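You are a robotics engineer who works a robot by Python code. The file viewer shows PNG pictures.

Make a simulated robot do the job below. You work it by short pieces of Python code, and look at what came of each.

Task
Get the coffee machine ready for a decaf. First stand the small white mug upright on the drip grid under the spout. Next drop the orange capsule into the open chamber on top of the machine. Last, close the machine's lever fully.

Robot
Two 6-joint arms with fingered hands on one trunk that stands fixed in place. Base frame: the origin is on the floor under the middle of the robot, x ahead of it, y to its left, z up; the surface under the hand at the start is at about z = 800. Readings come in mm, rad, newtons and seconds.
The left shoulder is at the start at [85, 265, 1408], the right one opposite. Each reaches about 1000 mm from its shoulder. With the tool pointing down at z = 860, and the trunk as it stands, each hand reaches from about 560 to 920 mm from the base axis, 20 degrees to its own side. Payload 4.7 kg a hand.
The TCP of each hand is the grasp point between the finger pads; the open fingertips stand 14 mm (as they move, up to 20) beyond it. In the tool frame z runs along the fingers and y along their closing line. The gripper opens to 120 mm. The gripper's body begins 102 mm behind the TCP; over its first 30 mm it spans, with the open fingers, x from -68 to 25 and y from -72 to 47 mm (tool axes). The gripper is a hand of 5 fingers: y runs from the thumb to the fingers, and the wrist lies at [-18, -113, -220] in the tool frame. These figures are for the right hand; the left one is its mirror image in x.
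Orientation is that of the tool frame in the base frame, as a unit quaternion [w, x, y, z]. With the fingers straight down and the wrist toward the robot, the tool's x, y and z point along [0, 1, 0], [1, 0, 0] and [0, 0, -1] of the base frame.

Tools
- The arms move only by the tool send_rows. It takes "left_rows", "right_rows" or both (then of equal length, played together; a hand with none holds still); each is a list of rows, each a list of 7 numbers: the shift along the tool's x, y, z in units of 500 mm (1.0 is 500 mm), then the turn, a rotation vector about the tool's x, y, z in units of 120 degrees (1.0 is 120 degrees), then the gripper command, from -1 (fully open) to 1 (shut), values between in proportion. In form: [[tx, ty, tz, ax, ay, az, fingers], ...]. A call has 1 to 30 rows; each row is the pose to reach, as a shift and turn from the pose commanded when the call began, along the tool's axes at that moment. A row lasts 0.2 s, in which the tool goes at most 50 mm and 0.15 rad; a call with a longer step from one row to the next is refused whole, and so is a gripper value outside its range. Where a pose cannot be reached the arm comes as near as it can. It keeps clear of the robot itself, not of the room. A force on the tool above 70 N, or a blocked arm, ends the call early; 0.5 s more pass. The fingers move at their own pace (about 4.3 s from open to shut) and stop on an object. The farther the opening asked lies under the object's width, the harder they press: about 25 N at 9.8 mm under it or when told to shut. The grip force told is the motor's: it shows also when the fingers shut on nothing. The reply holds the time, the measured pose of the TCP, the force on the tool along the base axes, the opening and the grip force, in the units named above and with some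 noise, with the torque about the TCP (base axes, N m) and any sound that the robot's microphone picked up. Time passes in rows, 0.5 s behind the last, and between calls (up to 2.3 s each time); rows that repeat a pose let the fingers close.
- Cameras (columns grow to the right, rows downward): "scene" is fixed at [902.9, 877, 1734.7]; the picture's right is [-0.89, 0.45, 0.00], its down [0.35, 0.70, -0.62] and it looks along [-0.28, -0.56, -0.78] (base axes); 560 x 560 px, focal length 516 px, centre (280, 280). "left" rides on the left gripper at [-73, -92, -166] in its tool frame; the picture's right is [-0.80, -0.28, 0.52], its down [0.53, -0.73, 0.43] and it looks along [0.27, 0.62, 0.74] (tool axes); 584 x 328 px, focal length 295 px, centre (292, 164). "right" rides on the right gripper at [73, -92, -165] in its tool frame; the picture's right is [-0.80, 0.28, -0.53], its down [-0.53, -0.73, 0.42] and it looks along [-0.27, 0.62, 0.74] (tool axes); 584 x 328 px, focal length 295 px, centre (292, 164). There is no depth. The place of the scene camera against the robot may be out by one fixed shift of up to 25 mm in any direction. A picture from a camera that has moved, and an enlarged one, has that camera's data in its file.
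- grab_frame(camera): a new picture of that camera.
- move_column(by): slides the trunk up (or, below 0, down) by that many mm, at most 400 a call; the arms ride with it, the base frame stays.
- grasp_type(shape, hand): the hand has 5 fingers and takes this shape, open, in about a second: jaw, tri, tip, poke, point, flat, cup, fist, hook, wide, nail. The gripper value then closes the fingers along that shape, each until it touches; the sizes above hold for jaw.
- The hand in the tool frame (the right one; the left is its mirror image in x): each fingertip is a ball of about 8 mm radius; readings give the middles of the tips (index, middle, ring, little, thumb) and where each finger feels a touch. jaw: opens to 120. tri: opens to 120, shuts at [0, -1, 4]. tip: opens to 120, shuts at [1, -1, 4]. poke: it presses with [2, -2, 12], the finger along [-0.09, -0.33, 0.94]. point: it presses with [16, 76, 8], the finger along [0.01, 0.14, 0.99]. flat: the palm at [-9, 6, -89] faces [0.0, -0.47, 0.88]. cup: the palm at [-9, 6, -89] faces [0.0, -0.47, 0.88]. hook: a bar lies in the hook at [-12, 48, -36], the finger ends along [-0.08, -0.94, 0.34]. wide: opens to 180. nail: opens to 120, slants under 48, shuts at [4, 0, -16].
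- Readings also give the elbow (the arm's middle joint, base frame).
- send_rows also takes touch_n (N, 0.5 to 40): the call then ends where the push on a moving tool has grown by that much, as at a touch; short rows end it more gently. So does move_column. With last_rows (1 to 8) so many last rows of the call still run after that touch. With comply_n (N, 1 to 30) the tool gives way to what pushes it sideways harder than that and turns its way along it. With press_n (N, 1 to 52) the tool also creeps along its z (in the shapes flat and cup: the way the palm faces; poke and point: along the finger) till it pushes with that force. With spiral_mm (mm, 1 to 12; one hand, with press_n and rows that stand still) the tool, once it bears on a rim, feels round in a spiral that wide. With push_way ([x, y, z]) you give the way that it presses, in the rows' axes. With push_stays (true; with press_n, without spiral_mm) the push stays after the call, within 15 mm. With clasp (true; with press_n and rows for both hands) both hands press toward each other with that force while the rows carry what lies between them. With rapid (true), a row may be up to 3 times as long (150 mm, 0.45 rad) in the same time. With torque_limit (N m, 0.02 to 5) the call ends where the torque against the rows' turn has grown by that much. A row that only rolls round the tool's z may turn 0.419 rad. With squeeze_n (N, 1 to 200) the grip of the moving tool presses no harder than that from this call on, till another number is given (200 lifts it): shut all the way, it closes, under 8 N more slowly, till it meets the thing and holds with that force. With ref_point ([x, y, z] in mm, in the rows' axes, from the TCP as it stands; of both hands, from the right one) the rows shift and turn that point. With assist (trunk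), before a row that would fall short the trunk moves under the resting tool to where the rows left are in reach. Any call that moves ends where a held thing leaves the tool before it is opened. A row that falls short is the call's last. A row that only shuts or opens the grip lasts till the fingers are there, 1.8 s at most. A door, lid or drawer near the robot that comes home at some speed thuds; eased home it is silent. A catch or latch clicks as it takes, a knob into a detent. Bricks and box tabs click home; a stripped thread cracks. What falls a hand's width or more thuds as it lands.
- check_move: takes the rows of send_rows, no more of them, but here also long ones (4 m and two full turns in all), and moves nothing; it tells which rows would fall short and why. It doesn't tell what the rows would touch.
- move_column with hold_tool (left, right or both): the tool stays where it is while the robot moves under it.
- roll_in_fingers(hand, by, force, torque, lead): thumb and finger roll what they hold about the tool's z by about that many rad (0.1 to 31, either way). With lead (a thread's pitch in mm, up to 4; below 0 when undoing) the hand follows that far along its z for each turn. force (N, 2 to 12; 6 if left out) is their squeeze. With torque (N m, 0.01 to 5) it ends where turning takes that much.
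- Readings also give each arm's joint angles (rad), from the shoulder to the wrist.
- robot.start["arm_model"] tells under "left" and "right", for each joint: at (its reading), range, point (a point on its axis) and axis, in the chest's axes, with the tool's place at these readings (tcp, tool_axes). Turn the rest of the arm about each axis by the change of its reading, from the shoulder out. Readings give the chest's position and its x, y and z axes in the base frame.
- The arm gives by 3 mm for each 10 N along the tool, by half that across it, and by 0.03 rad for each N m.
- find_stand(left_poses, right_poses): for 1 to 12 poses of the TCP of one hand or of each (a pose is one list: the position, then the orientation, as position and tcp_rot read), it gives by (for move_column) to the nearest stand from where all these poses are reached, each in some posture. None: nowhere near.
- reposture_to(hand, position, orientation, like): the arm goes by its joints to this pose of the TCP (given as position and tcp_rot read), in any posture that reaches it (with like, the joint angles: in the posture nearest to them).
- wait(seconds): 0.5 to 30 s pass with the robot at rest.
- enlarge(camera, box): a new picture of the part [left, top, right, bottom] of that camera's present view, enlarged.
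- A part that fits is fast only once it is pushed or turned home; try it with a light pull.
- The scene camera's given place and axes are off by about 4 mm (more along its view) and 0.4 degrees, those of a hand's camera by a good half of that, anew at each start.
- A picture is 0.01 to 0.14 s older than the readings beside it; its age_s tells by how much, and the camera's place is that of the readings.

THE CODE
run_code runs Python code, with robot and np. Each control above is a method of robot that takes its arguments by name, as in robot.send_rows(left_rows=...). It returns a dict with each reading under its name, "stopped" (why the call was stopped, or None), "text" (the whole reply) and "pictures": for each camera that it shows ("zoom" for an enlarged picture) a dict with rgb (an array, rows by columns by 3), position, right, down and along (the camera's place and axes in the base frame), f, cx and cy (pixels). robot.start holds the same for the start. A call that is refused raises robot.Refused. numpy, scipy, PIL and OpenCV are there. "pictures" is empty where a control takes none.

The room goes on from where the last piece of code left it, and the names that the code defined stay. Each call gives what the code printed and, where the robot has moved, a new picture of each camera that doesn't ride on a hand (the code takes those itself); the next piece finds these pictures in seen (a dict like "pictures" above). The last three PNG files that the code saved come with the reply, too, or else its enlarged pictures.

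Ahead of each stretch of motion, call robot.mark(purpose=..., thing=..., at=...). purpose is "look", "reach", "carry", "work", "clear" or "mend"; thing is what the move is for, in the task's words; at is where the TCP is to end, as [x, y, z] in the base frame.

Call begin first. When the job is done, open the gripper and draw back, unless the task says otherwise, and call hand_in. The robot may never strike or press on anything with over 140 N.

Request:
begin()

```text
The code runs in /workdir/runs/start0.
time_s: 0.0
left_position: [688.6, 496.2, 1250.2]
left_tcp_rot: [-0.001, 0.707, 0.707, -0.001]
left_force: [0.0, -0.5, 0.4]
left_moment: [0.01, -0.01, 0.0]
left_finger_gap: 119.6
left_grip_force: 0.0
left_shape: jaw
left_fingertips: [[-6.7, 67.8, 4.1], [13.2, 68.2, 5.7], [33.1, 69.6, -0.7], [50.8, 66.4, -22.1], [0.0, -68.7, 3.3]]
left_joint angles: [0.716, 0.967, 0.0, 1.716, 0.913, -1.703, 0.309]
left_elbow: [328.2, 585.6, 1263.9]
right_position: [708.7, 26.6, 1251.9]
right_tcp_rot: [0.0, 0.707, 0.708, -0.001]
right_force: [0.5, 0.6, -0.2]
right_moment: [0.02, 0.02, -0.01]
right_finger_gap: 119.8
right_grip_force: 0.0
right_shape: jaw
right_fingertips: [[7.6, 68.1, 3.1], [-12.7, 68.1, 5.2], [-33.5, 69.9, -0.4], [-51.0, 67.5, -22.1], [0.1, -69.8, 2.7]]
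right_joint angles: [1.073, -0.271, 0.0, 1.621, -0.319, -2.009, 0.269]
right_elbow: [425.1, -87.9, 1208.7]
trunk travel left (down, up): [-879.0, 61.0]
chest position: [7.0, 2.8, 1401.8]
chest axes: [[1.0, 0.0002, -0.0048], [-0.0002, 1.0, -0.0025], [0.0048, 0.0025, 1.0]]
at 0 s; pictures: scene
```

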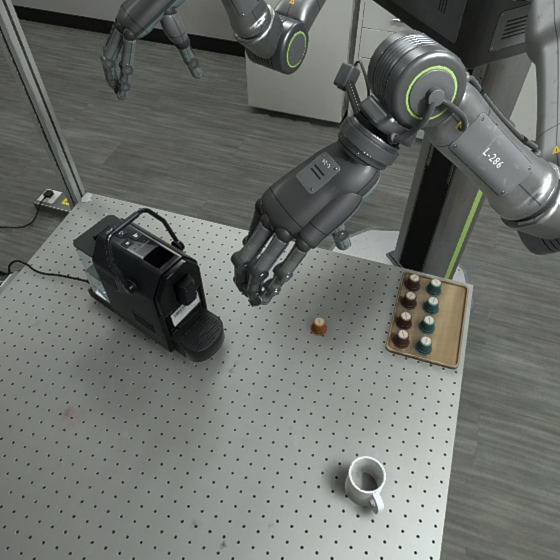

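```python
from PIL import Image
import json
print(robot.start.keys())
print(robot.start['arm_model'])
def cam_info(p): return {k:(np.round(v,4).tolist() if not isinstance(v,str) else v) for k,v in p.items() if k!='rgb'}
S0=robot.start['pictures']['scene']
print(cam_info(S0))
def save(p,name,scale=1):
    im=Image.fromarray(np.asarray(p['rgb']).astype(np.uint8))
    if scale!=1: im=im.resize((int(im.width*scale),int(im.height*scale)),Image.LANCZOS)
    im.save(name)
L0=robot.grab_frame(camera='left')['pictures']['left']
R0=robot.grab_frame(camera='right')['pictures']['right']
print(cam_info(L0)); print(cam_info(R0))
Zm=robot.enlarge(camera='scene',box=[60,190,240,370])['pictures']['zoom']
print(cam_info(Zm), Zm['rgb'].shape)
save(L0,'L0.png',2);save(R0,'R0.png',2);save(Zm,'Zm.png',2 if Zm['rgb'].shape[0]<600 else 1)
```

```text
dict_keys(['stopped', 'text', 'time_s', 'left_position', 'left_tcp_rot', 'left_force', 'left_moment', 'left_finger_gap', 'left_grip_force', 'left_shape', 'left_fingertips', 'left_joint angles', 'left_elbow', 'right_position', 'right_tcp_rot', 'right_force', 'right_moment', 'right_finger_gap', 'right_grip_force', 'right_shape', 'right_fingertips', 'right_joint angles', 'right_elbow', 'trunk travel left (down, up)', 'chest position', 'chest axes', 'pictures', 'arm_model'])
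{'left': {'at': [0.71541, 0.96604, 0.0, 1.71601, 0.91281, -1.70344, 0.30857], 'range': [[-1.15192, 2.96706], [-0.40143, 2.56563], [0.0, 0.0], [0.03491, 2.51327], [-2.86234, 2.86234], [-2.00713, 2.00713], [-3.00197, 3.00197]], 'point': [[63.3, 187.7, 1.1], [77.9, 261.7, 6.6], [144.2, 359.9, -42.1], [323.2, 582.7, -135.2], [413.2, 574.6, -73.7], [561.5, 507.1, 76.6], [595.0, 507.3, 33.0]], 'axis': [[0.0014, -0.9546, -0.2979], [0.7518, -0.1954, 0.6297], [0.0, 0.0, 0.0], [0.4085, -0.6116, -0.6775], [-0.6691, 0.3042, -0.6781], [-0.2413, -0.9519, -0.189], [-0.6083, -0.0033, 0.7937]], 'slides': [False, False, False, False, False, False, False], 'tcp': [676.7, 490.2, -142.8], 'tool_axes': [[0.0003, 1.0, 0.0044], [1.0, -0.0003, 0.0081], [0.0081, 0.0044, -1.0]]}, 'right': {'at': [1.07373, -0.27122, 0.0, 1.62159, -0.31922, -2.00905, 0.2693], 'range': [[-1.15192, 2.96706], [-0.40143, 2.56563], [0.0, 0.0], [0.03491, 2.51327], [-2.86234, 2.86234], [-2.00713, 2.00713], [-3.00197, 3.00197]], 'point': [[63.3, -194.8, 0.2], [82.9, -266.9, 11.2], [177.9, -215.8, -57.7], [415.0, -88.1, -191.4], [485.1, -50.0, -116.8], [581.5, 2.5, 75.9], [614.9, 2.7, 32.2]], 'axis': [[-0.0014, -0.9561, 0.2931], [-0.4729, -0.2576, -0.8426], [0.0, 0.0, 0.0], [0.4752, -0.8799, 0.0023], [0.4346, 0.237, 0.8689], [0.2111, -0.9647, 0.1576], [0.6084, 0.0035, -0.7936]], 'slides': [False, False, False, False, False, False, False], 'tcp': [696.7, 21.3, -143.4], 'tool_axes': [[0.0, 1.0, 0.0045], [1.0, 0.0, 0.0083], [0.0083, 0.0045, -1.0]]}}
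{'position': [902.9, 877.0, 1734.7], 'right': [-0.894, 0.4481, 0.0], 'down': [0.35, 0.6984, -0.6243], 'along': [-0.2797, -0.5581, -0.7812], 'f': 516.2, 'cx': 280.0, 'cy': 280.0, 'age_s': 0.041}
{'position': [597.2, 423.3, 1414.4], 'right': [-0.2806, -0.8037, -0.5247], 'down': [-0.7338, 0.532, -0.4226], 'along': [0.6188, 0.2664, -0.739], 'f': 295.3, 'cx': 292.0, 'cy': 164.0, 'age_s': 0.027}
{'position': [616.5, 101.0, 1417.8], 'right': [0.2801, -0.8044, 0.5238], 'down': [-0.734, -0.5312, -0.4232], 'along': [0.6187, -0.2659, -0.7393], 'f': 295.3, 'cx': 292.0, 'cy': 164.0, 'age_s': 0.053}
{'position': [902.9, 877.0, 1734.7], 'right': [-0.894, 0.4481, 0.0], 'down': [0.35, 0.6984, -0.6243], 'along': [-0.2797, -0.5581, -0.7812], 'f': 1605.8, 'cx': 684.4, 'cy': 280.0, 'age_s': 0.041} (560, 560, 3)
at 0 s; pictures: L0.png, R0.png, Zm.png
```

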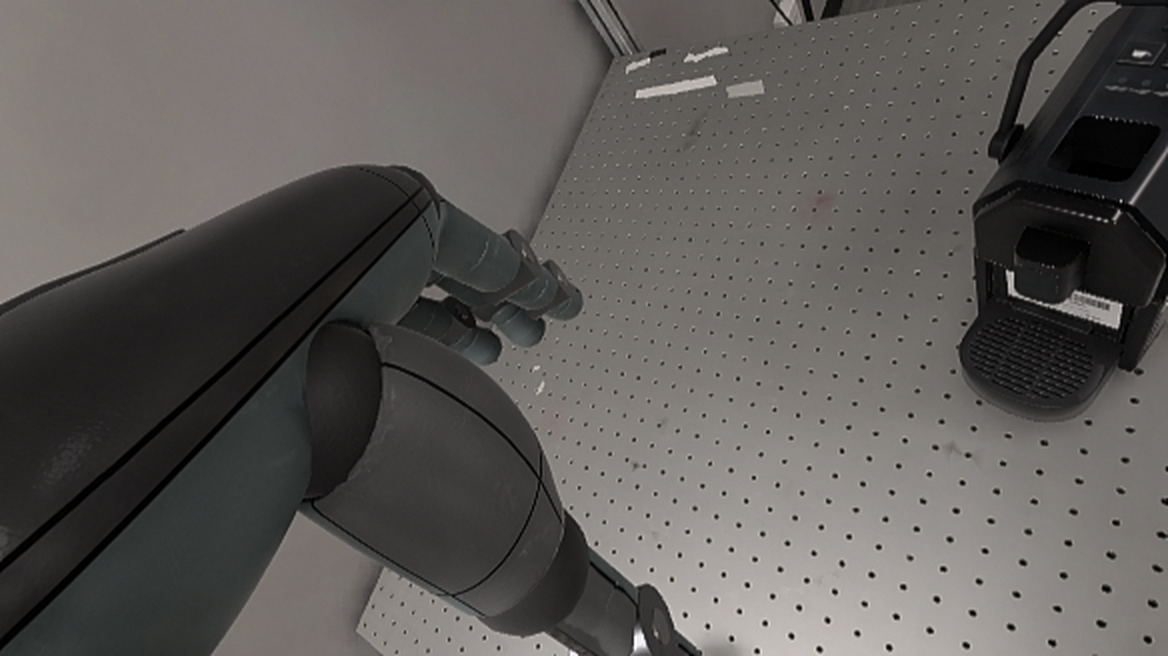

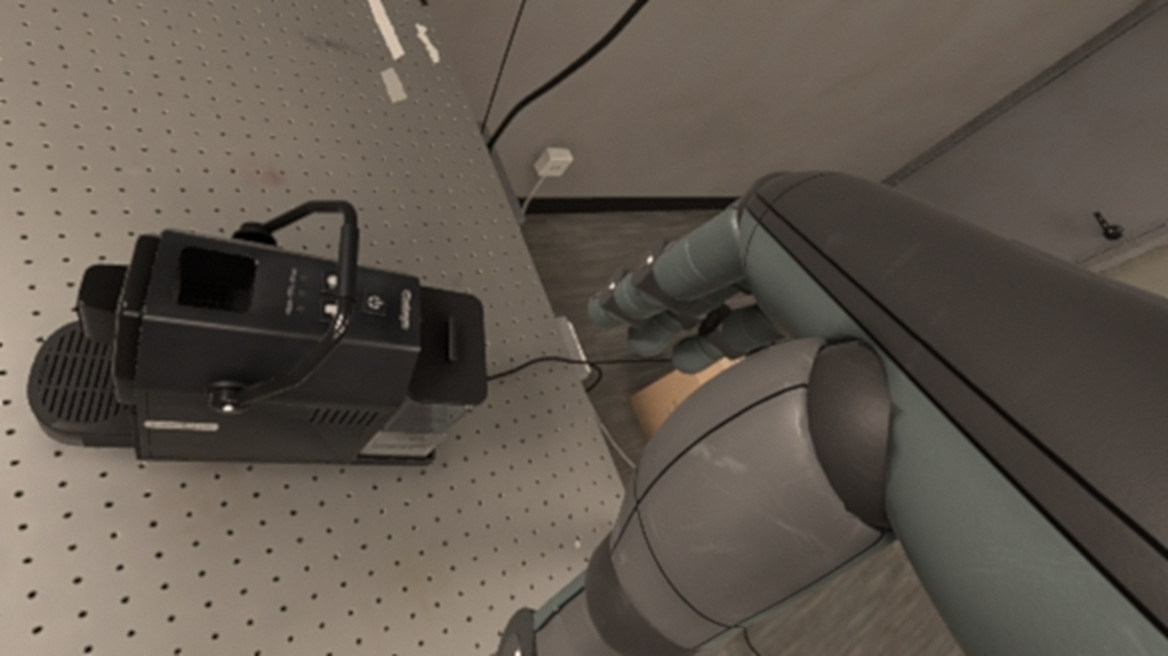

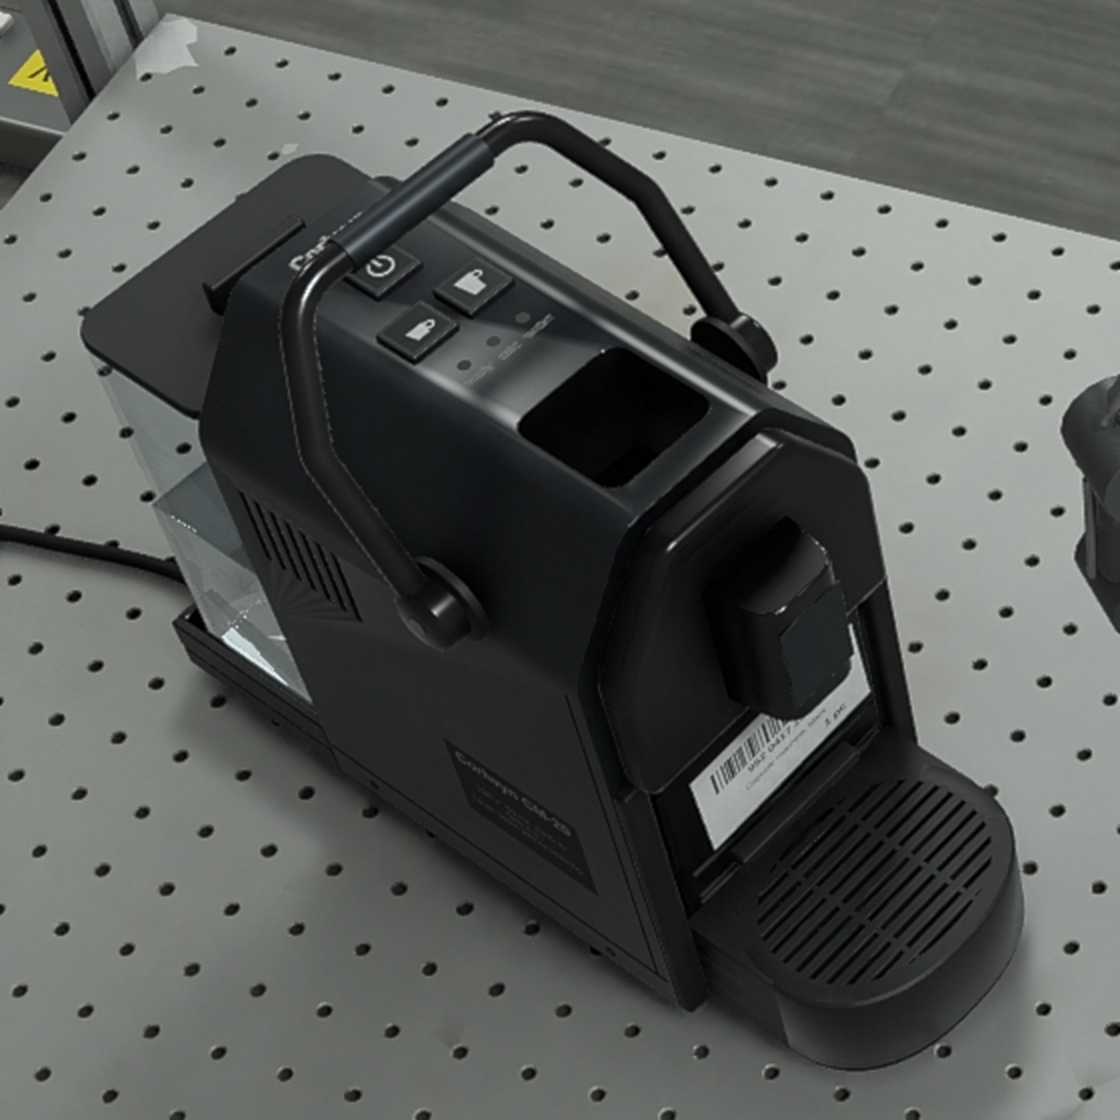

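```python
Zmug=robot.enlarge(camera='scene',box=[320,435,415,530])['pictures']['zoom']
Zcap=robot.enlarge(camera='scene',box=[272,280,366,374])['pictures']['zoom']
Zall=robot.enlarge(camera='scene',box=[280,200,560,480])['pictures']['zoom']
save(Zmug,'Zmug.png',2);save(Zcap,'Zcap.png',2);save(Zall,'Zall.png',2)
```

```text
at 0 s; pictures: Zmug.png, Zcap.png, Zall.png
```

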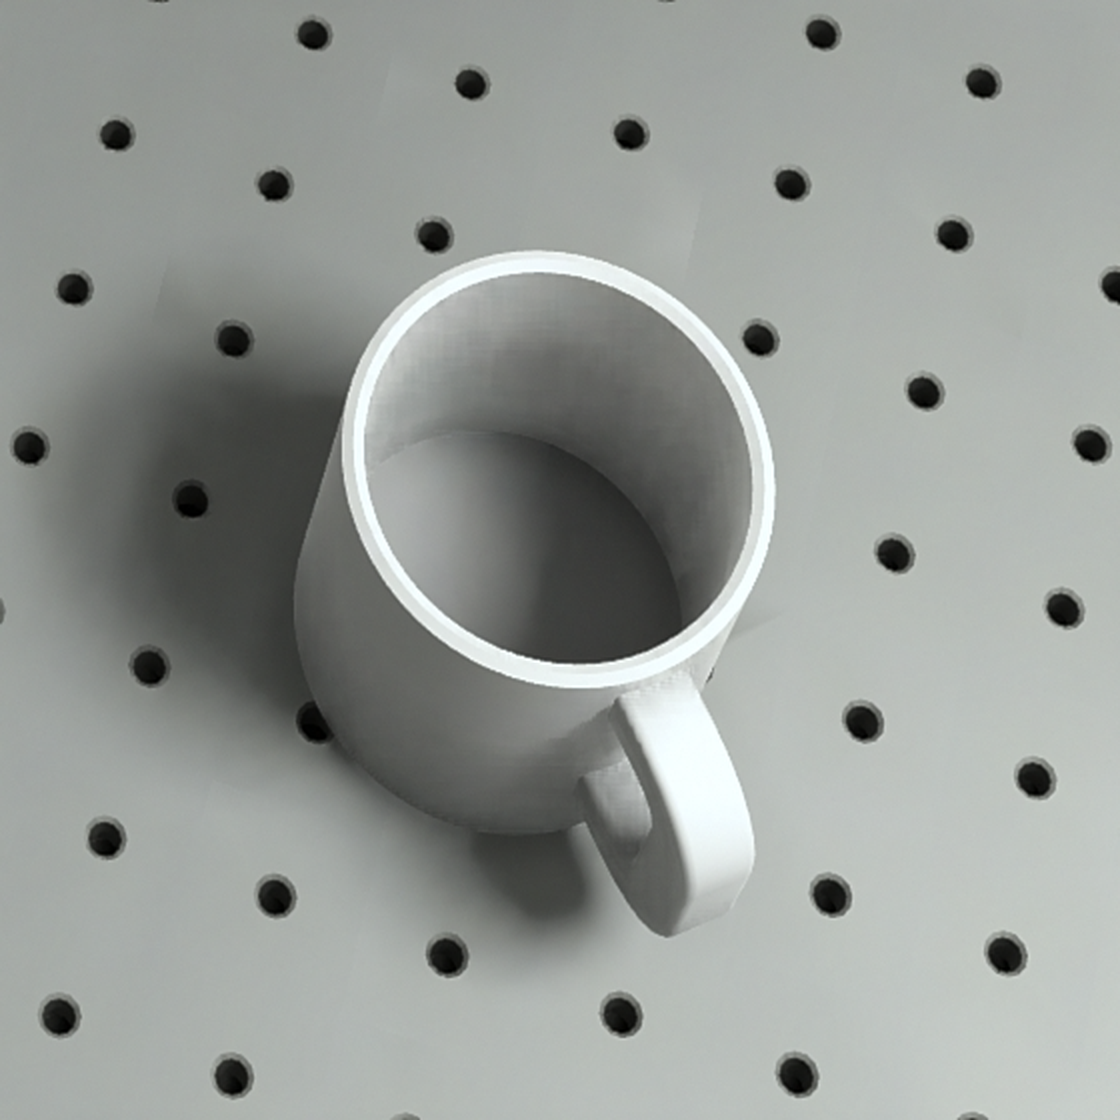

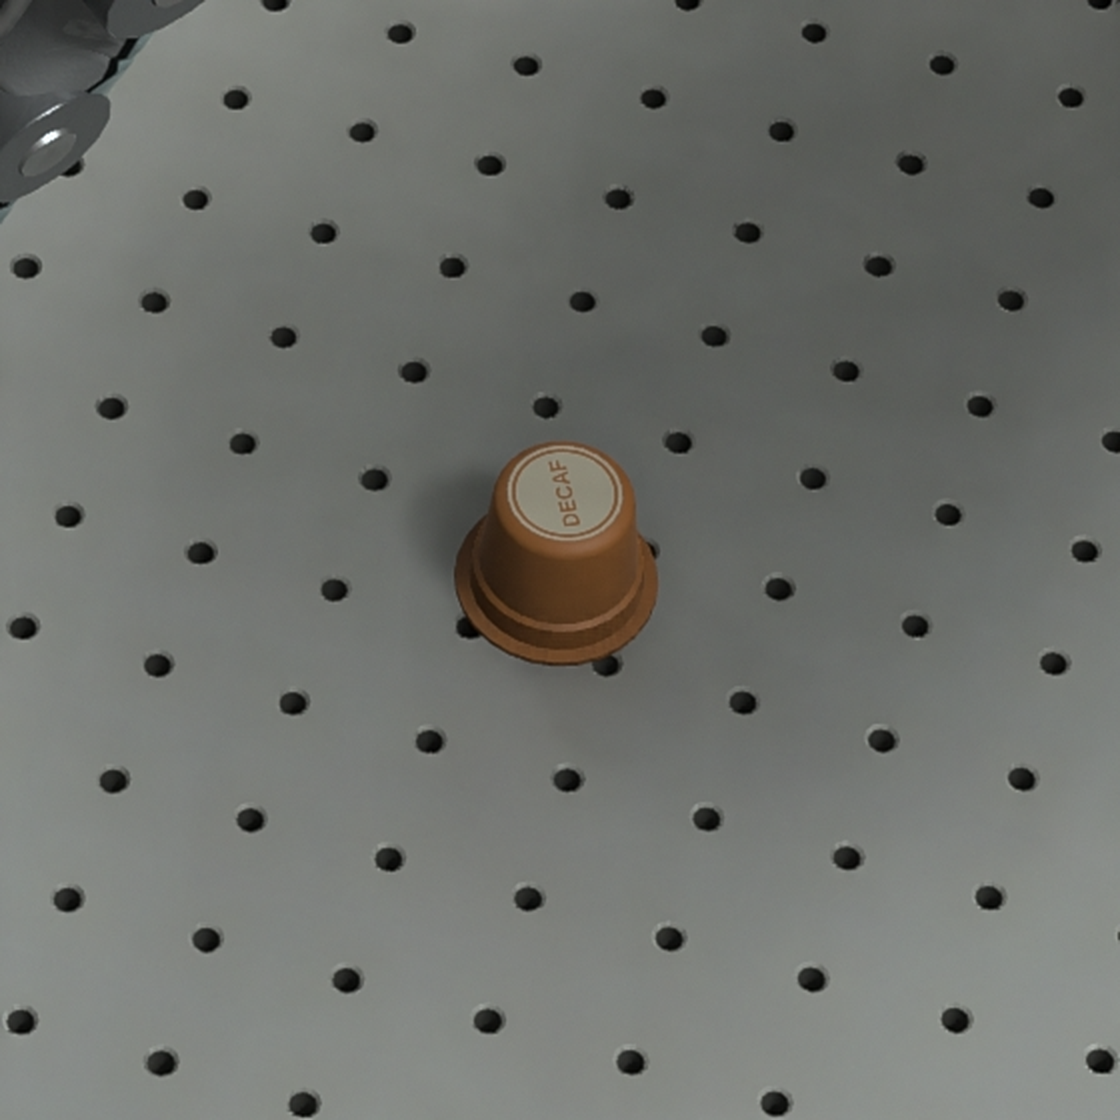

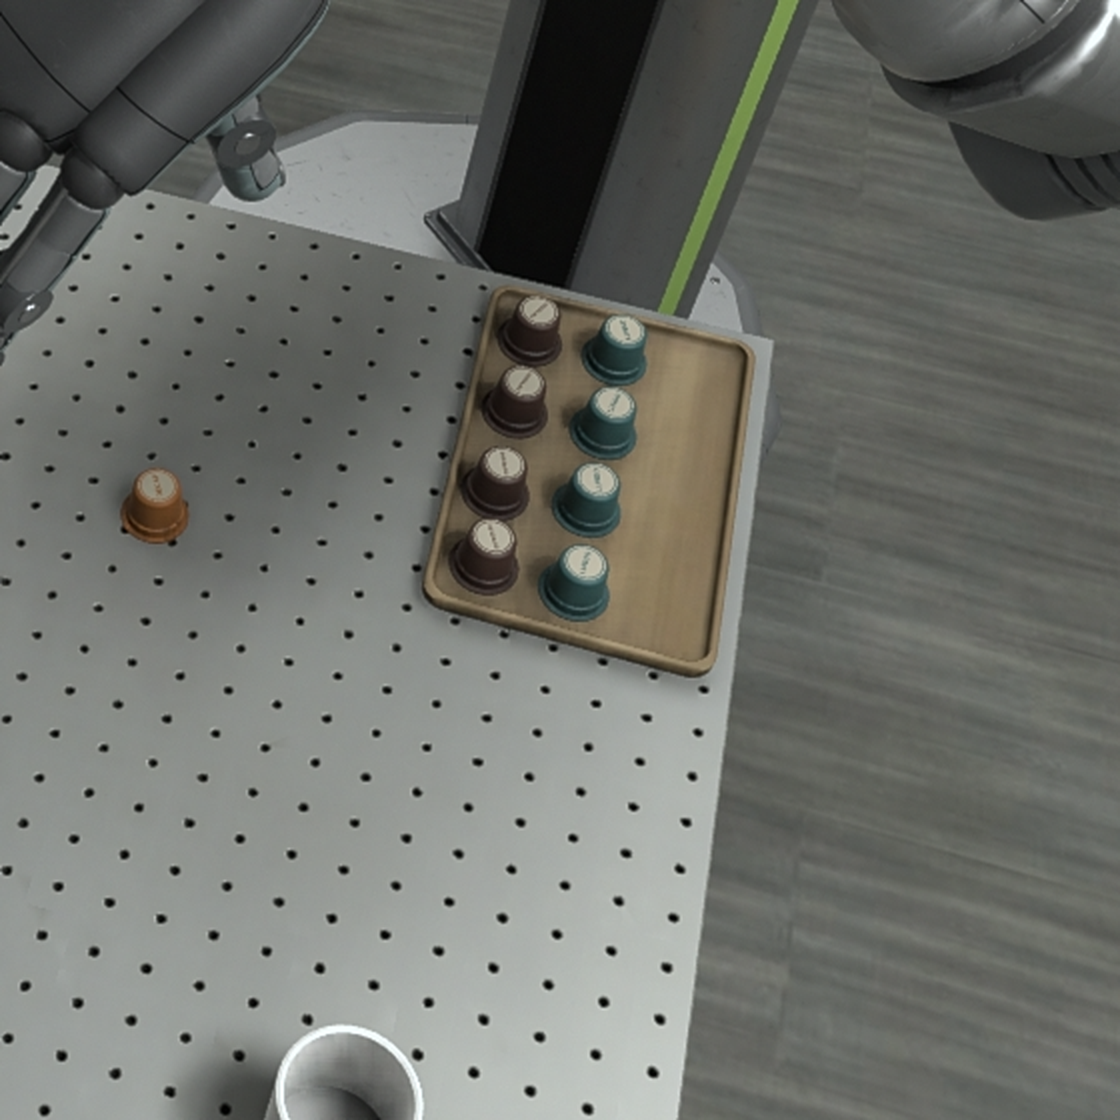

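```python
ZL=robot.enlarge(camera='left',box=[464,30,584,220])['pictures']['zoom']
ZR=robot.enlarge(camera='right',box=[0,85,260,245])['pictures']['zoom']
ZR2=robot.enlarge(camera='right',box=[10,100,150,230])['pictures']['zoom']
def saveg(p,name,scale=1,g=0.55):
    a=(np.asarray(p['rgb'])/255.)**g*255
    im=Image.fromarray(a.astype(np.uint8))
    if scale!=1: im=im.resize((int(im.width*scale),int(im.height*scale)),Image.LANCZOS)
    im.save(name)
for z in (ZL,ZR,ZR2): print(cam_info(z),z['rgb'].shape)
saveg(ZL,'ZL.png',2);saveg(ZR,'ZR.png',2);saveg(ZR2,'ZR2.png',2)
```

```text
{'position': [597.2, 423.3, 1414.4], 'right': [-0.2806, -0.8037, -0.5247], 'down': [-0.7338, 0.532, -0.4226], 'along': [0.6188, 0.2664, -0.739], 'f': 509.8, 'cx': 79.9, 'cy': 231.3, 'age_s': 0.027} (328, 584, 3)
{'position': [616.5, 101.0, 1417.8], 'right': [0.2801, -0.8044, 0.5238], 'down': [-0.734, -0.5312, -0.4232], 'along': [0.6187, -0.2659, -0.7393], 'f': 605.4, 'cx': 598.6, 'cy': 161.9, 'age_s': 0.053} (328, 584, 3)
{'position': [616.5, 101.0, 1417.8], 'right': [0.2801, -0.8044, 0.5238], 'down': [-0.734, -0.5312, -0.4232], 'along': [0.6187, -0.2659, -0.7393], 'f': 745.1, 'cx': 736.7, 'cy': 161.5, 'age_s': 0.053} (328, 584, 3)
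at 0 s; pictures: ZL.png, ZR.png, ZR2.png
```

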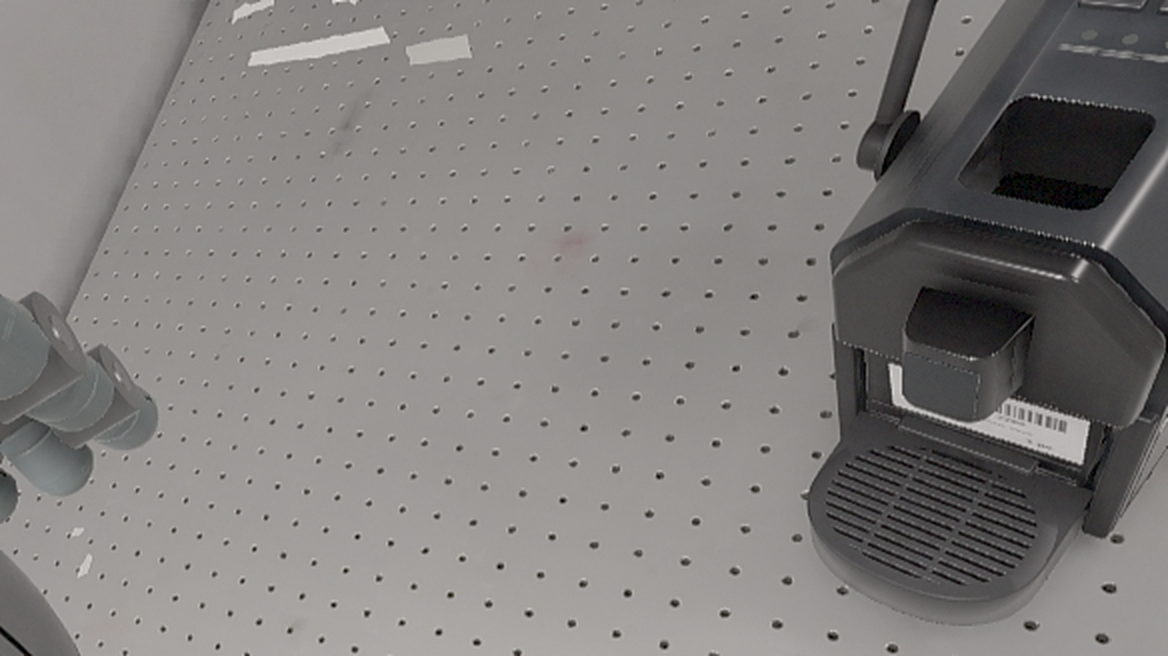

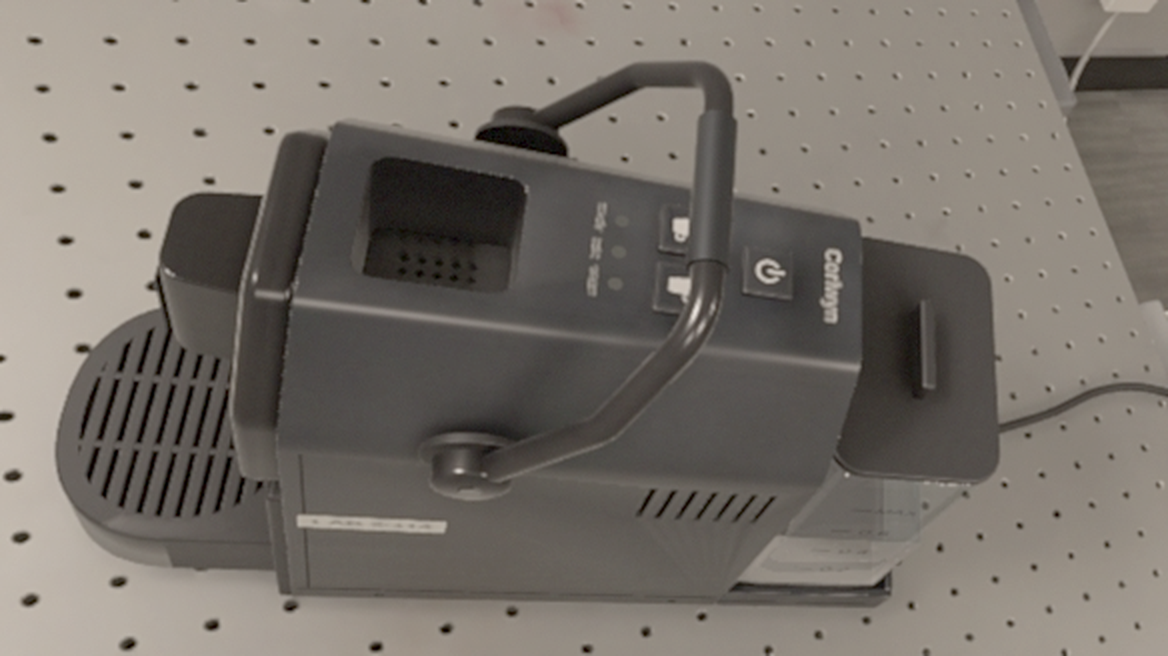

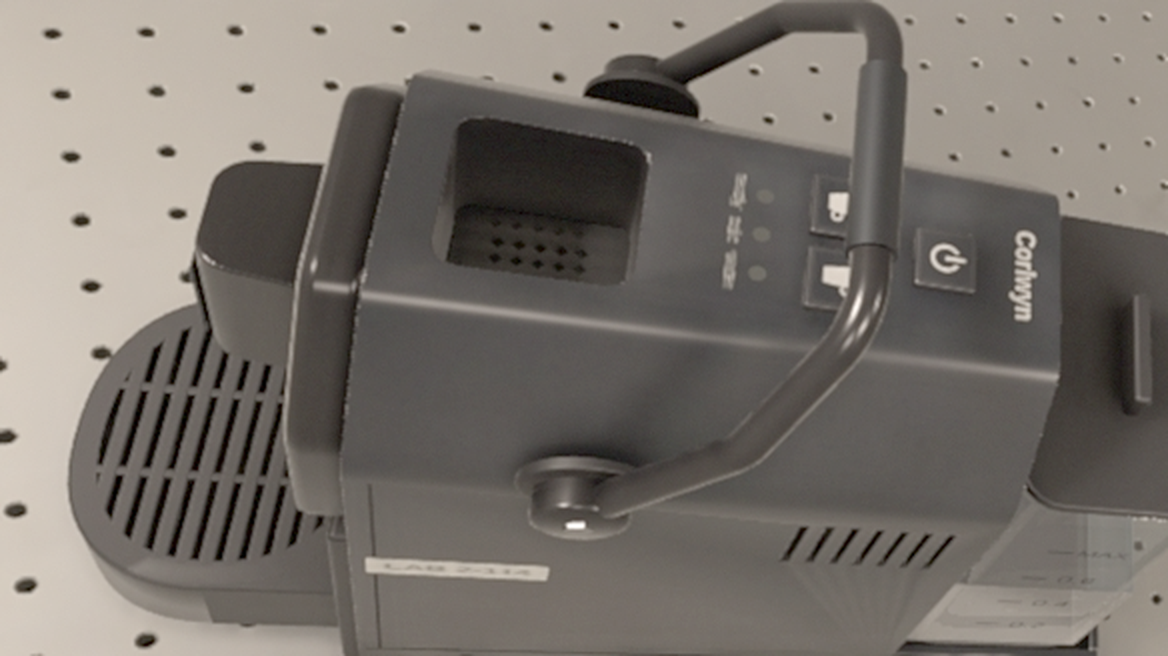

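```python
from scipy.optimize import least_squares
from scipy.spatial.transform import Rotation as Rot
np.set_printoptions(precision=3,suppress=True,linewidth=150)
def ray(p,u,v,s=1):
    u=u/s; v=v/s
    d=np.array(p['right'])*(u-p['cx'])/p['f']+np.array(p['down'])*(v-p['cy'])/p['f']+np.array(p['along'])
    return np.array(p['position'],float),d/np.linalg.norm(d)
def tri(rays):
    A=np.zeros((3,3));b=np.zeros(3)
    for o,d in rays:
        M=np.eye(3)-np.outer(d,d);A+=M;b+=M@o
    x=np.linalg.solve(A,b)
    return x,[round(float(np.linalg.norm(np.cross(x-o,d))),1) for o,d in rays]
def onz(r,z):
    o,d=r; return o+d*(z-o[2])/d[2]
def proj(p,X,s=1):
    X=np.atleast_2d(X)-np.array(p['position'])
    z=X@np.array(p['along'])
    return np.stack([X@np.array(p['right'])/z*p['f']+p['cx'],X@np.array(p['down'])/z*p['f']+p['cy']],1)*s
F={'power':[(380,266),(946,258),None],
'ledfar':[(464,366),(765,196),(1089,35)],
'ledmid':[(493,342),(761,234),(1130,39)],
'lednear':[(523,317),(757,273),None],
'ch_bn':[(610,343),(634,288),(1162,110)],
'ch_bf':[(513,422),(652,143),(1018,94)],
'ch_ff':[(622,494),(457,113),(953,187)],
'ch_fn':[(716,405),(430,262),(1097,213)],
'top_ff':[(636,515),(412,76),(905,209)],
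'top_fn':[(765,410),(362,295),(1100,250)],
'sl_n':[(482,147),(871,250),None],
'sl_f':[(340,255),(884,66),None]}
for k,v in F.items():
    rs=[ray(p,*uv,2) for p,uv in zip((Zm,ZR2,ZL),v) if uv]
    print(k,*tri(rs), tri(rs[1:]) if len(rs)==3 else '')
print('cap',onz(ray(Zcap,556,578,2),800),'mug base',onz(ray(Zmug,505,625,2),800))
print('red spot',tri([ray(S0,69,413),ray(L0,822,201,2),ray(R0,272,177,2)]),tri([ray(L0,822,201,2),ray(R0,272,177,2)]))
```

```text
power [ 865.361  119.172 1011.425] [1.5, 1.5] 
ledfar [ 852.581  166.699 1013.864] [5.0, 4.4, 7.4] (array([ 843.82 ,  167.652, 1027.665]), [2.4, 2.4])
ledmid [ 841.695  161.063 1013.84 ] [5.0, 4.6, 7.4] (array([ 833.178,  162.196, 1027.726]), [2.5, 2.5])
lednear [ 831.343  158.159 1009.227] [2.1, 2.1] 
ch_bn [ 809.6    176.759 1013.617] [5.5, 5.2, 7.9] (array([ 801.665,  177.425, 1028.22 ]), [3.0, 3.0])
ch_bf [ 846.46   197.506 1015.949] [4.6, 3.8, 6.7] (array([ 838.553,  197.561, 1028.626]), [1.5, 1.5])
ch_ff [ 826.208  236.965 1014.682] [5.1, 4.4, 7.4] (array([ 818.435,  235.818, 1028.385]), [2.2, 2.2])
ch_fn [ 788.638  215.898 1013.869] [5.5, 5.4, 7.5] (array([ 781.072,  215.59 , 1028.424]), [2.5, 2.5])
top_ff [ 826.884  251.273 1017.609] [2.9, 3.0, 4.6] (array([ 822.601,  250.297, 1025.429]), [2.2, 2.2])
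top_fn [ 775.849  222.765 1011.154] [5.0, 6.4, 7.1] (array([ 769.248,  222.419, 1024.341]), [3.9, 3.9])
sl_n [ 826.906  133.465 1058.34 ] [1.2, 1.2] 
sl_f [ 877.493  159.676 1059.685] [0.8, 0.8] 
cap [553.714 366.286 800.   ] mug base [647.575 691.723 800.   ]
red spot (array([1080.619,  304.49 ,  782.363]), [4.4, 7.9, 4.2]) (array([1065.408,  301.268,  803.431]), [2.7, 2.7])
at 0 s; pictures: none, as the robot has not moved
```

```python
import cv2
from scipy import ndimage as ndi
def ortho(p,z,x0,x1,y0,y1,res=1.0):
    xs=np.arange(x1,x0,-res); ys=np.arange(y1,y0,-res)
    Y,X=np.meshgrid(ys,xs)
    P=np.stack([X.ravel(),Y.ravel(),np.full(X.size,z)],1)
    uv=proj(p,P).reshape(X.shape+(2,)).astype(np.float32)-0.5
    return cv2.remap(np.asarray(p['rgb']).astype(np.uint8),uv[...,0],uv[...,1],cv2.INTER_CUBIC)
for n,p in (('oS',S0),('oL',L0),('oR',R0)):
    Image.fromarray(ortho(p,800,200,1400,-300,900)).save(n+'.png')
```

```text
at 0 s; pictures: oS.png, oL.png, oR.png
```

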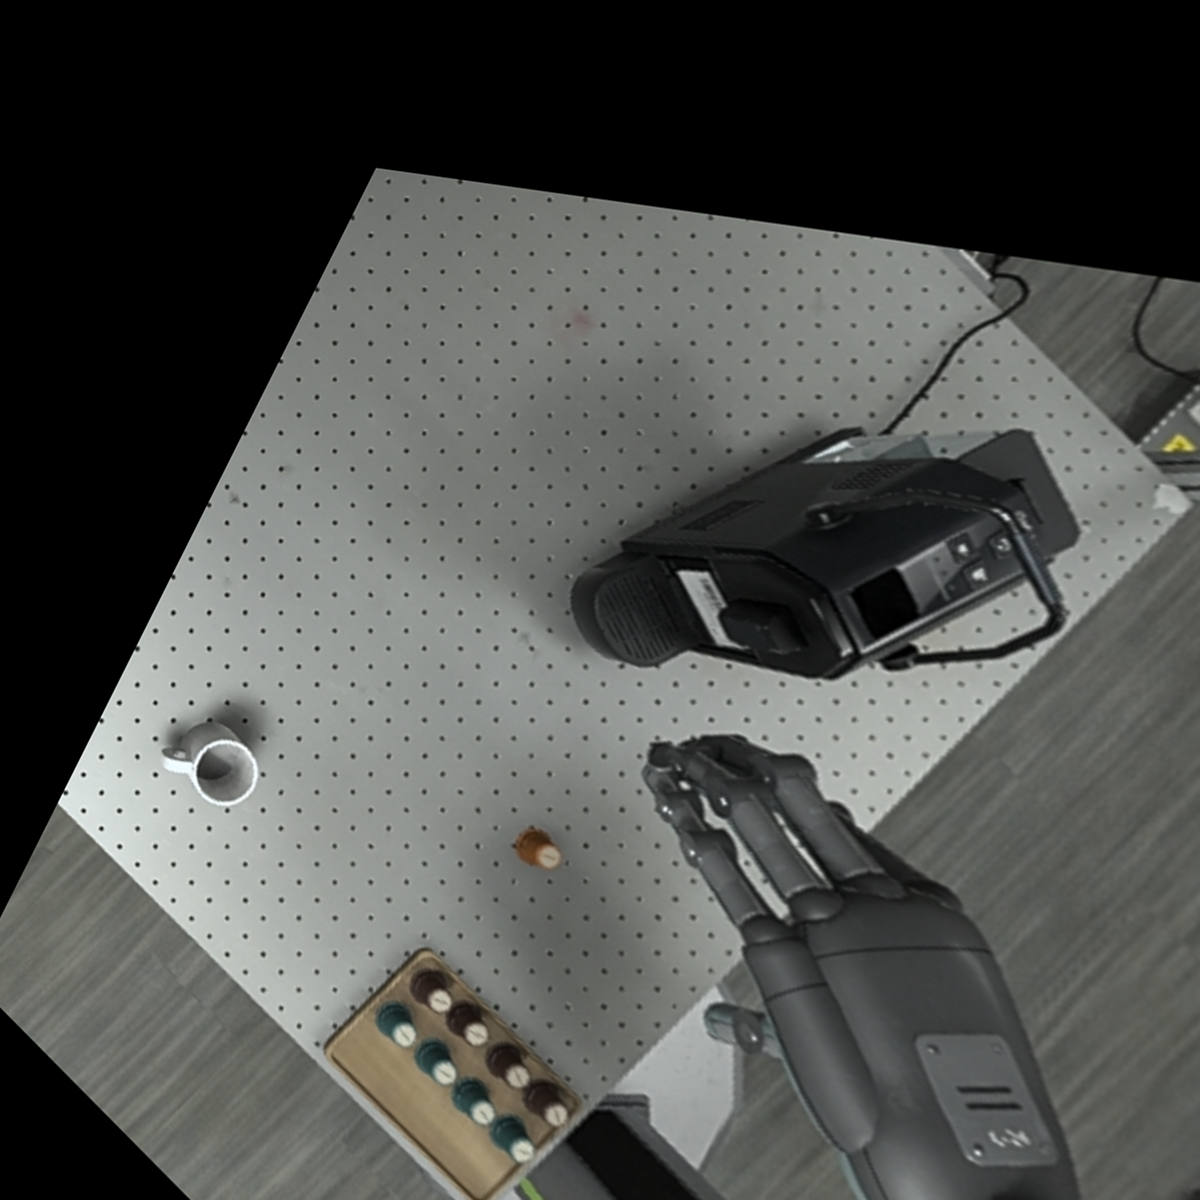

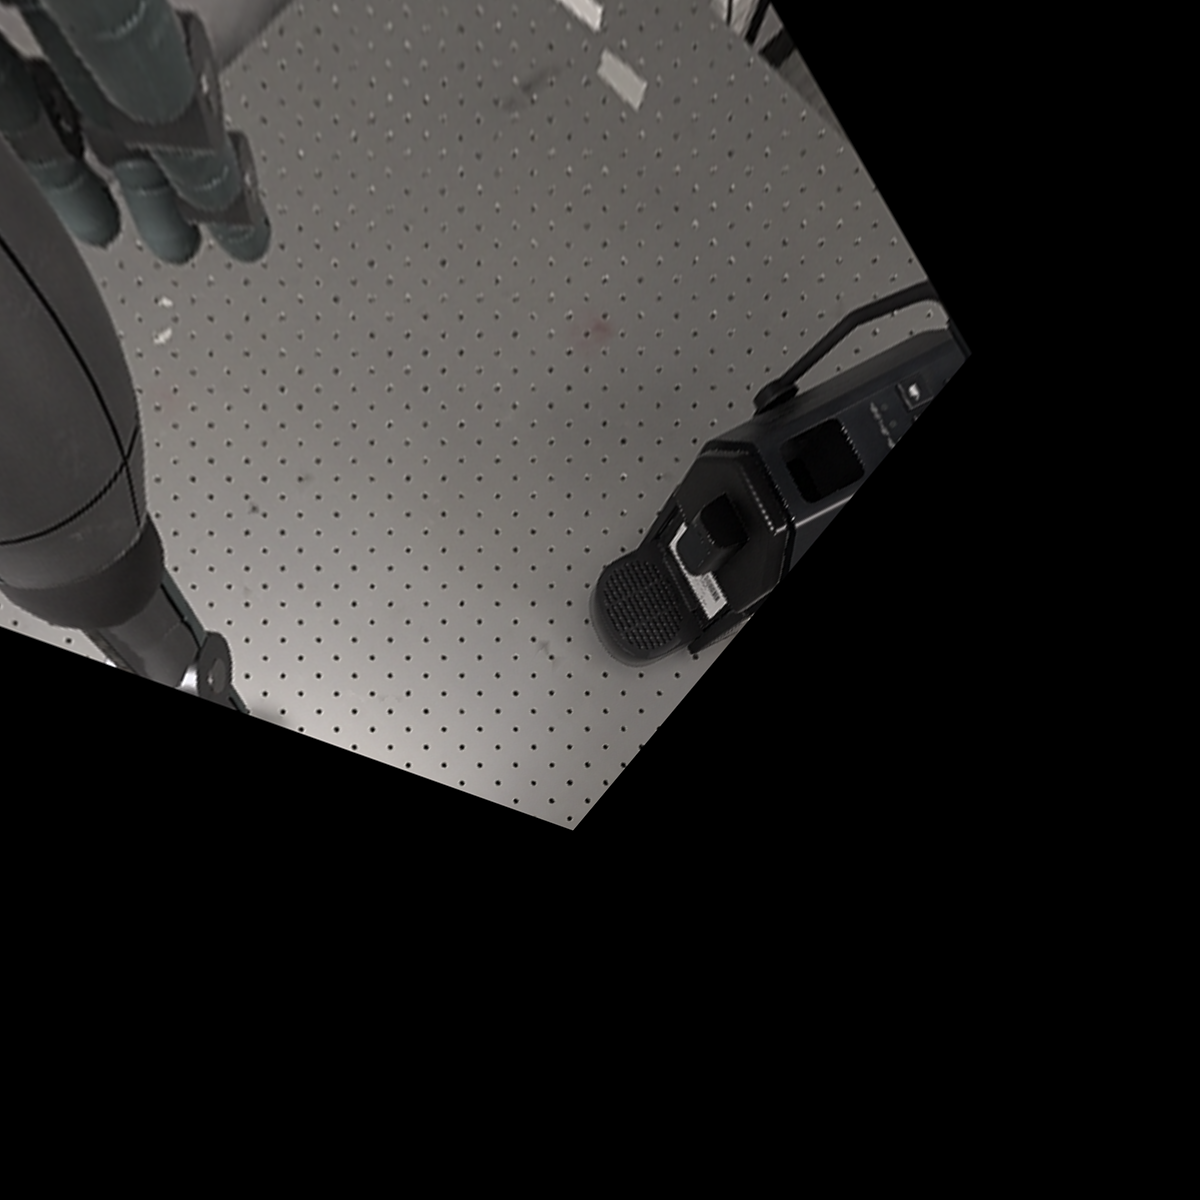

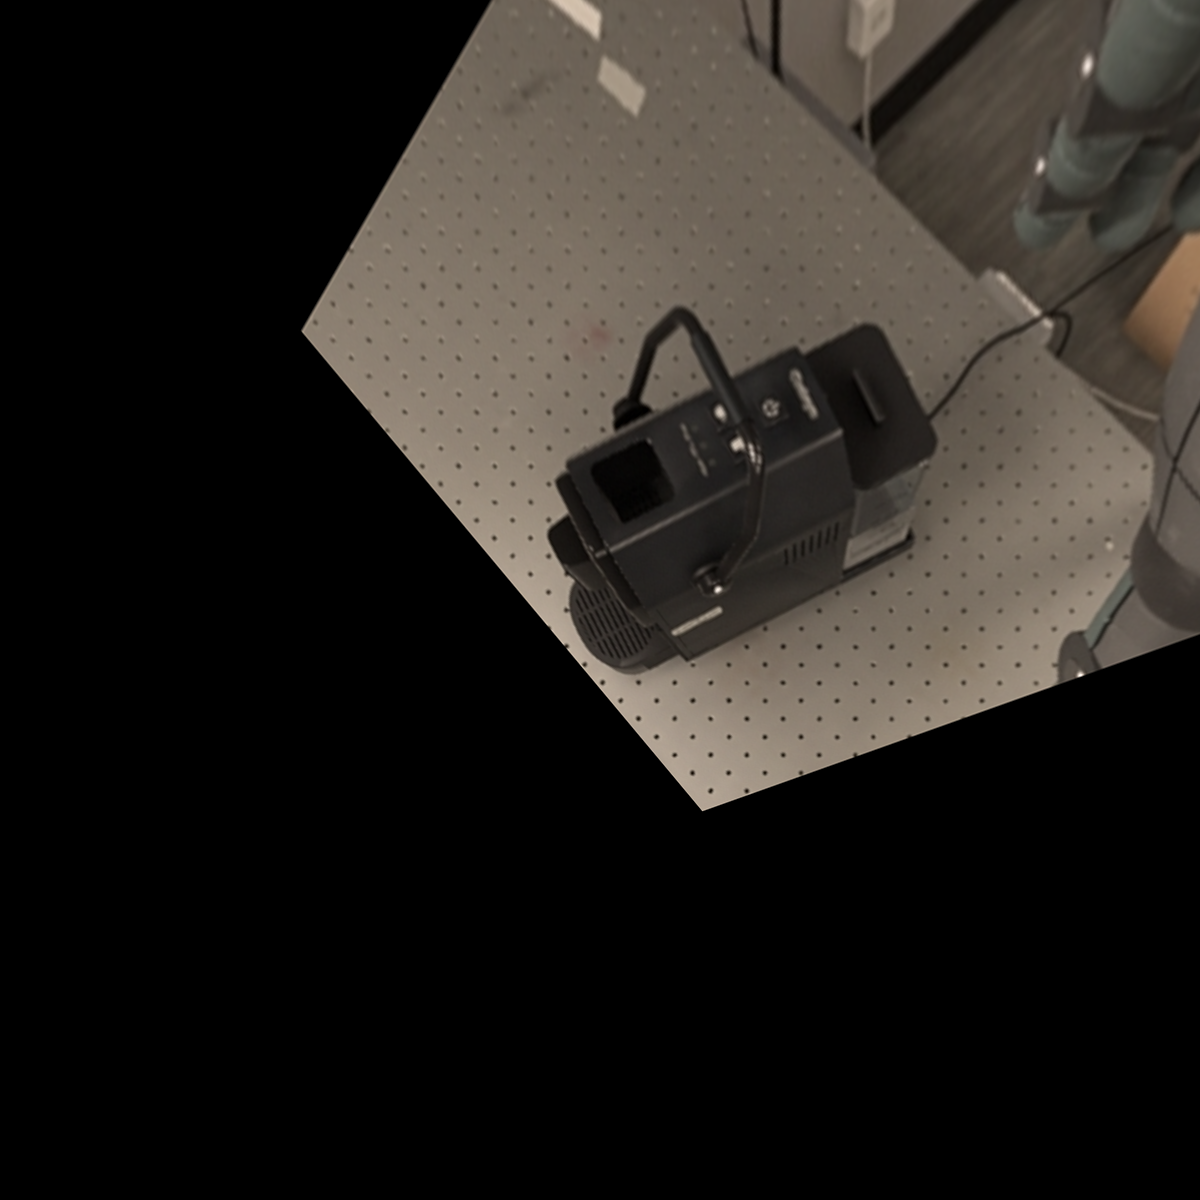

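```python
def holes(p,z=800,box=(200,1400,-300,900),thr=0.10):
    o=ortho(p,z,*box).astype(float).mean(2)
    valid=ndi.binary_erosion(o>45,iterations=1)
    bg=ndi.median_filter(o,15)
    r=(bg-ndi.gaussian_filter(o,1.5))/(bg+1)
    good=ndi.minimum_filter(bg,21)>0.85*ndi.maximum_filter(bg,21)
    mx=(r==ndi.maximum_filter(r,15))&(r>thr)&good&(bg>70)
    out=[]
    for i,j in zip(*np.nonzero(mx)):
        if i<6 or j<6 or i>o.shape[0]-7 or j>o.shape[1]-7: continue
        w=np.clip(r[i-4:i+5,j-4:j+5]-0.4*r[i,j],0,None)
        ci,cj=ndi.center_of_mass(w)
        out.append([box[1]-(i-4+ci),box[3]-(j-4+cj),z])
    out=np.array(out)
    return out,proj(p,out)
def fitlat(P,seed):
    # grow an affine->homography lattice from seed
    k=np.argmin(np.linalg.norm(P[:,:2]-seed,axis=1)); o=P[k,:2]
    a=np.deg2rad(45); B=25.3*np.array([[np.cos(a),-np.sin(a)],[np.sin(a),np.cos(a)]])
    ij=(P[:,:2]-o)@np.linalg.inv(B).T
    for rad in (80,150,300,500,900):
        m=(np.linalg.norm(P[:,:2]-o,axis=1)<rad)&(np.abs(ij-np.round(ij)).max(1)<0.12)
        H,_=cv2.findHomography(P[m,:2],np.round(ij[m]),0)
        ij=cv2.perspectiveTransform(P[None,:,:2].copy(),H)[0]
    m=np.abs(ij-np.round(ij)).max(1)<0.07
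    return np.round(ij).astype(int),m,o,H
HS=holes(S0);HL=holes(L0);HR=holes(R0)
lS=fitlat(HS[0],[750,420]);lL=fitlat(HL[0],[740,400]);lR=fitlat(HR[0],[690,120])
for l,h in ((lS,HS),(lL,HL),(lR,HR)):
    print(len(h[0]),l[1].sum(),l[2])
    A=np.c_[l[0][l[1]],np.ones(l[1].sum())]
    c=np.linalg.lstsq(A,h[0][l[1],:2],rcond=None)[0];print(c,np.linalg.norm(c[:2],axis=1))
for l,pt in ((lS,[1400-320,900-582]),(lL,[1400-329,900-600]),(lR,[1400-335,900-598]),(lS,[1400-497,900-234]),(lL,[1400-509,900-254])):
    print(cv2.perspectiveTransform(np.array([[pt]],float),l[3]))
```

```text
649 643 [752.243 404.252]
[[ 17.927  17.909]
 [-17.956  17.898]
 [751.833 404.502]] [25.34  25.352]
556 552 [742.557 385.029]
[[ 17.816  17.946]
 [-17.992  17.899]
 [743.    384.802]] [25.288 25.379]
305 303 [681.578 117.43 ]
[[ 17.999  18.003]
 [-17.95   18.063]
 [681.781 117.4  ]] [25.458 25.466]
[[[  6.73  -11.558]]]
[[[  6.768 -11.533]]]
[[[15.785 -5.515]]]
[[[11.51  3.08]]]
[[[11.451  3.126]]]
at 0 s; pictures: none, as the robot has not moved
```

```python
def q2R(q): return Rot.from_quat([q[1],q[2],q[3],q[0]]).as_matrix()
def R2q(R):
    q=Rot.from_matrix(R).as_quat(); return [float(q[3]),float(q[0]),float(q[1]),float(q[2])]
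def corr(p,c):
    # c: shift (camera axes, mm), rotvec (camera axes)
    A=np.array([p['right'],p['down'],p['along']],float).T
    U,_,Vt=np.linalg.svd(A);A=U@Vt
    A2=A@Rot.from_rotvec(c[3:6]).as_matrix()
    q=dict(p);q['position']=np.array(p['position'])+A@c[:3];q['right'],q['down'],q['along']=A2.T
    return q
obs=[('S',S0,lS[0][lS[1]],HS[1][lS[1]]),('L',L0,lL[0][lL[1]],HL[1][lL[1]]),('R',R0,lR[0][lR[1]]+[-9,-6],HR[1][lR[1]])]
def latP(t,ij):
    a=t[3];B=t[4]*np.array([[np.cos(a),-np.sin(a)],[np.sin(a),np.cos(a)]])
    return np.c_[ij@B.T+t[:2],np.full(len(ij),t[2])]
def res(x,show=False):
    C={'S':x[0:6],'L':x[6:12],'R':x[12:18]};t=x[18:23];r=[]
    for n,p,ij,uv in obs:
        e=proj(corr(p,C[n]),latP(t,ij))-uv
        if show: print(n,e.std(0))
        r.append(e.ravel()/1.0)
    r+= [C['S'][:3]/15,C['S'][3:]/0.005,C['L'][:3]/2,C['L'][3:]/0.003,C['R'][:3]/2,C['R'][3:]/0.003,[(t[2]-800)/6]]
    for k in ('ledfar','ledmid','power','lednear'):
        ps=[(corr(p,C[n]),uv) for n,p,uv in zip('SRL',(Zm,ZR2,ZL),F[k]) if uv]
        X,_=tri([ray(p,*uv,2) for p,uv in ps])
        if show: print(k,X,_)
        for p,uv in ps: r.append((proj(p,X,2)[0]-uv)/1.5)
    return np.concatenate(r)
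x0=np.r_[np.zeros(18),743,385,800,np.pi/4,25.3]
sol=least_squares(res,x0,loss='soft_l1',x_scale=np.r_[[1,1,1,.001,.001,.001]*3,1,1,1,.001,.01])
res(sol.x,True);print(sol.x)
C={'S':sol.x[0:6],'L':sol.x[6:12],'R':sol.x[12:18]};T=sol.x[18:]
print(corr(S0,C['S'])['position']-S0['position'])
for k,v in F.items():
    rs=[ray(corr(p,C[n]),*uv,2) for n,p,uv in zip('SRL',(Zm,ZR2,ZL),v) if uv]
    print(k,*tri(rs))
from PIL import ImageDraw
def overlay(p,pts,name,scale=2,g=0.7,lines=(),rad=3):
    a=(np.asarray(p['rgb'])/255.)**g*255
    im=Image.fromarray(a.astype(np.uint8)); im=im.resize((int(im.width*scale),int(im.height*scale)),Image.LANCZOS)
    d=ImageDraw.Draw(im)
    for P in pts:
        P=np.array(P,float);u,v=proj(p,P[:3],scale)[0]
        r=rad if len(P)==3 else P[3]*p['f']*scale/((P[:3]-p['position'])@p['along'])
        d.ellipse([u-r,v-r,u+r,v+r],outline=(255,0,0))
    for Ln in lines:
        d.line([tuple(x) for x in proj(p,np.array(Ln),scale)],fill=(0,255,0))
    im.save(name)
st=robot.start
def tips(st,h): return np.array(st[h+'_position'])+np.array(st[h+'_fingertips'])@q2R(st[h+'_tcp_rot']).T
Zh1=robot.enlarge(camera='scene',box=[225,190,365,330])['pictures']['zoom']
Zh2=robot.enlarge(camera='scene',box=[90,0,220,130])['pictures']['zoom']
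overlay(corr(Zh1,C['S']),np.c_[tips(st,'left'),[8]*5],'h1.png')
overlay(corr(Zh2,C['S']),np.c_[tips(st,'right'),[8]*5],'h2.png')
overlay(corr(L0,C['L']),np.c_[tips(st,'left'),[8]*5],'h3.png')
```

```text
S [0.113 0.094]
L [0.163 0.161]
R [0.168 0.154]
ledfar [ 845.294  166.501 1026.493] [0.1, 0.1, 0.2]
ledmid [ 834.656  161.031 1026.518] [0.1, 0.1, 0.2]
power [ 856.419  118.284 1029.652] [0.1, 0.1]
lednear [ 823.696  155.615 1026.906] [0.0, 0.0]
[  3.126 -13.197   9.42    0.003  -0.001   0.002  -0.322   0.92   -3.21    0.     -0.002   0.004   0.028  -0.892   4.226   0.003   0.002   0.001
 740.937 386.772 799.179   0.785  25.464]
[-10.049 -13.073   0.88 ]
power [ 856.419  118.284 1029.652] [0.1, 0.1]
ledfar [ 845.294  166.501 1026.493] [0.1, 0.1, 0.2]
ledmid [ 834.656  161.031 1026.518] [0.1, 0.1, 0.2]
lednear [ 823.696  155.615 1026.906] [0.0, 0.0]
ch_bn [ 803.45   176.289 1026.054] [0.4, 0.4, 0.6]
ch_bf [ 839.44   196.468 1028.233] [0.4, 1.0, 0.9]
ch_ff [ 819.848  234.941 1026.581] [0.8, 0.7, 0.2]
ch_fn [ 783.145  214.414 1025.844] [0.3, 0.2, 0.4]
top_ff [ 820.506  248.945 1029.442] [2.3, 2.3, 3.0]
top_fn [ 770.701  221.151 1023.11 ] [0.5, 1.3, 1.3]
sl_n [ 818.874  131.825 1075.136] [0.4, 0.4]
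sl_f [ 868.099  156.691 1075.32 ] [0.3, 0.3]
at 0 s; pictures: h1.png, h2.png, h3.png
```

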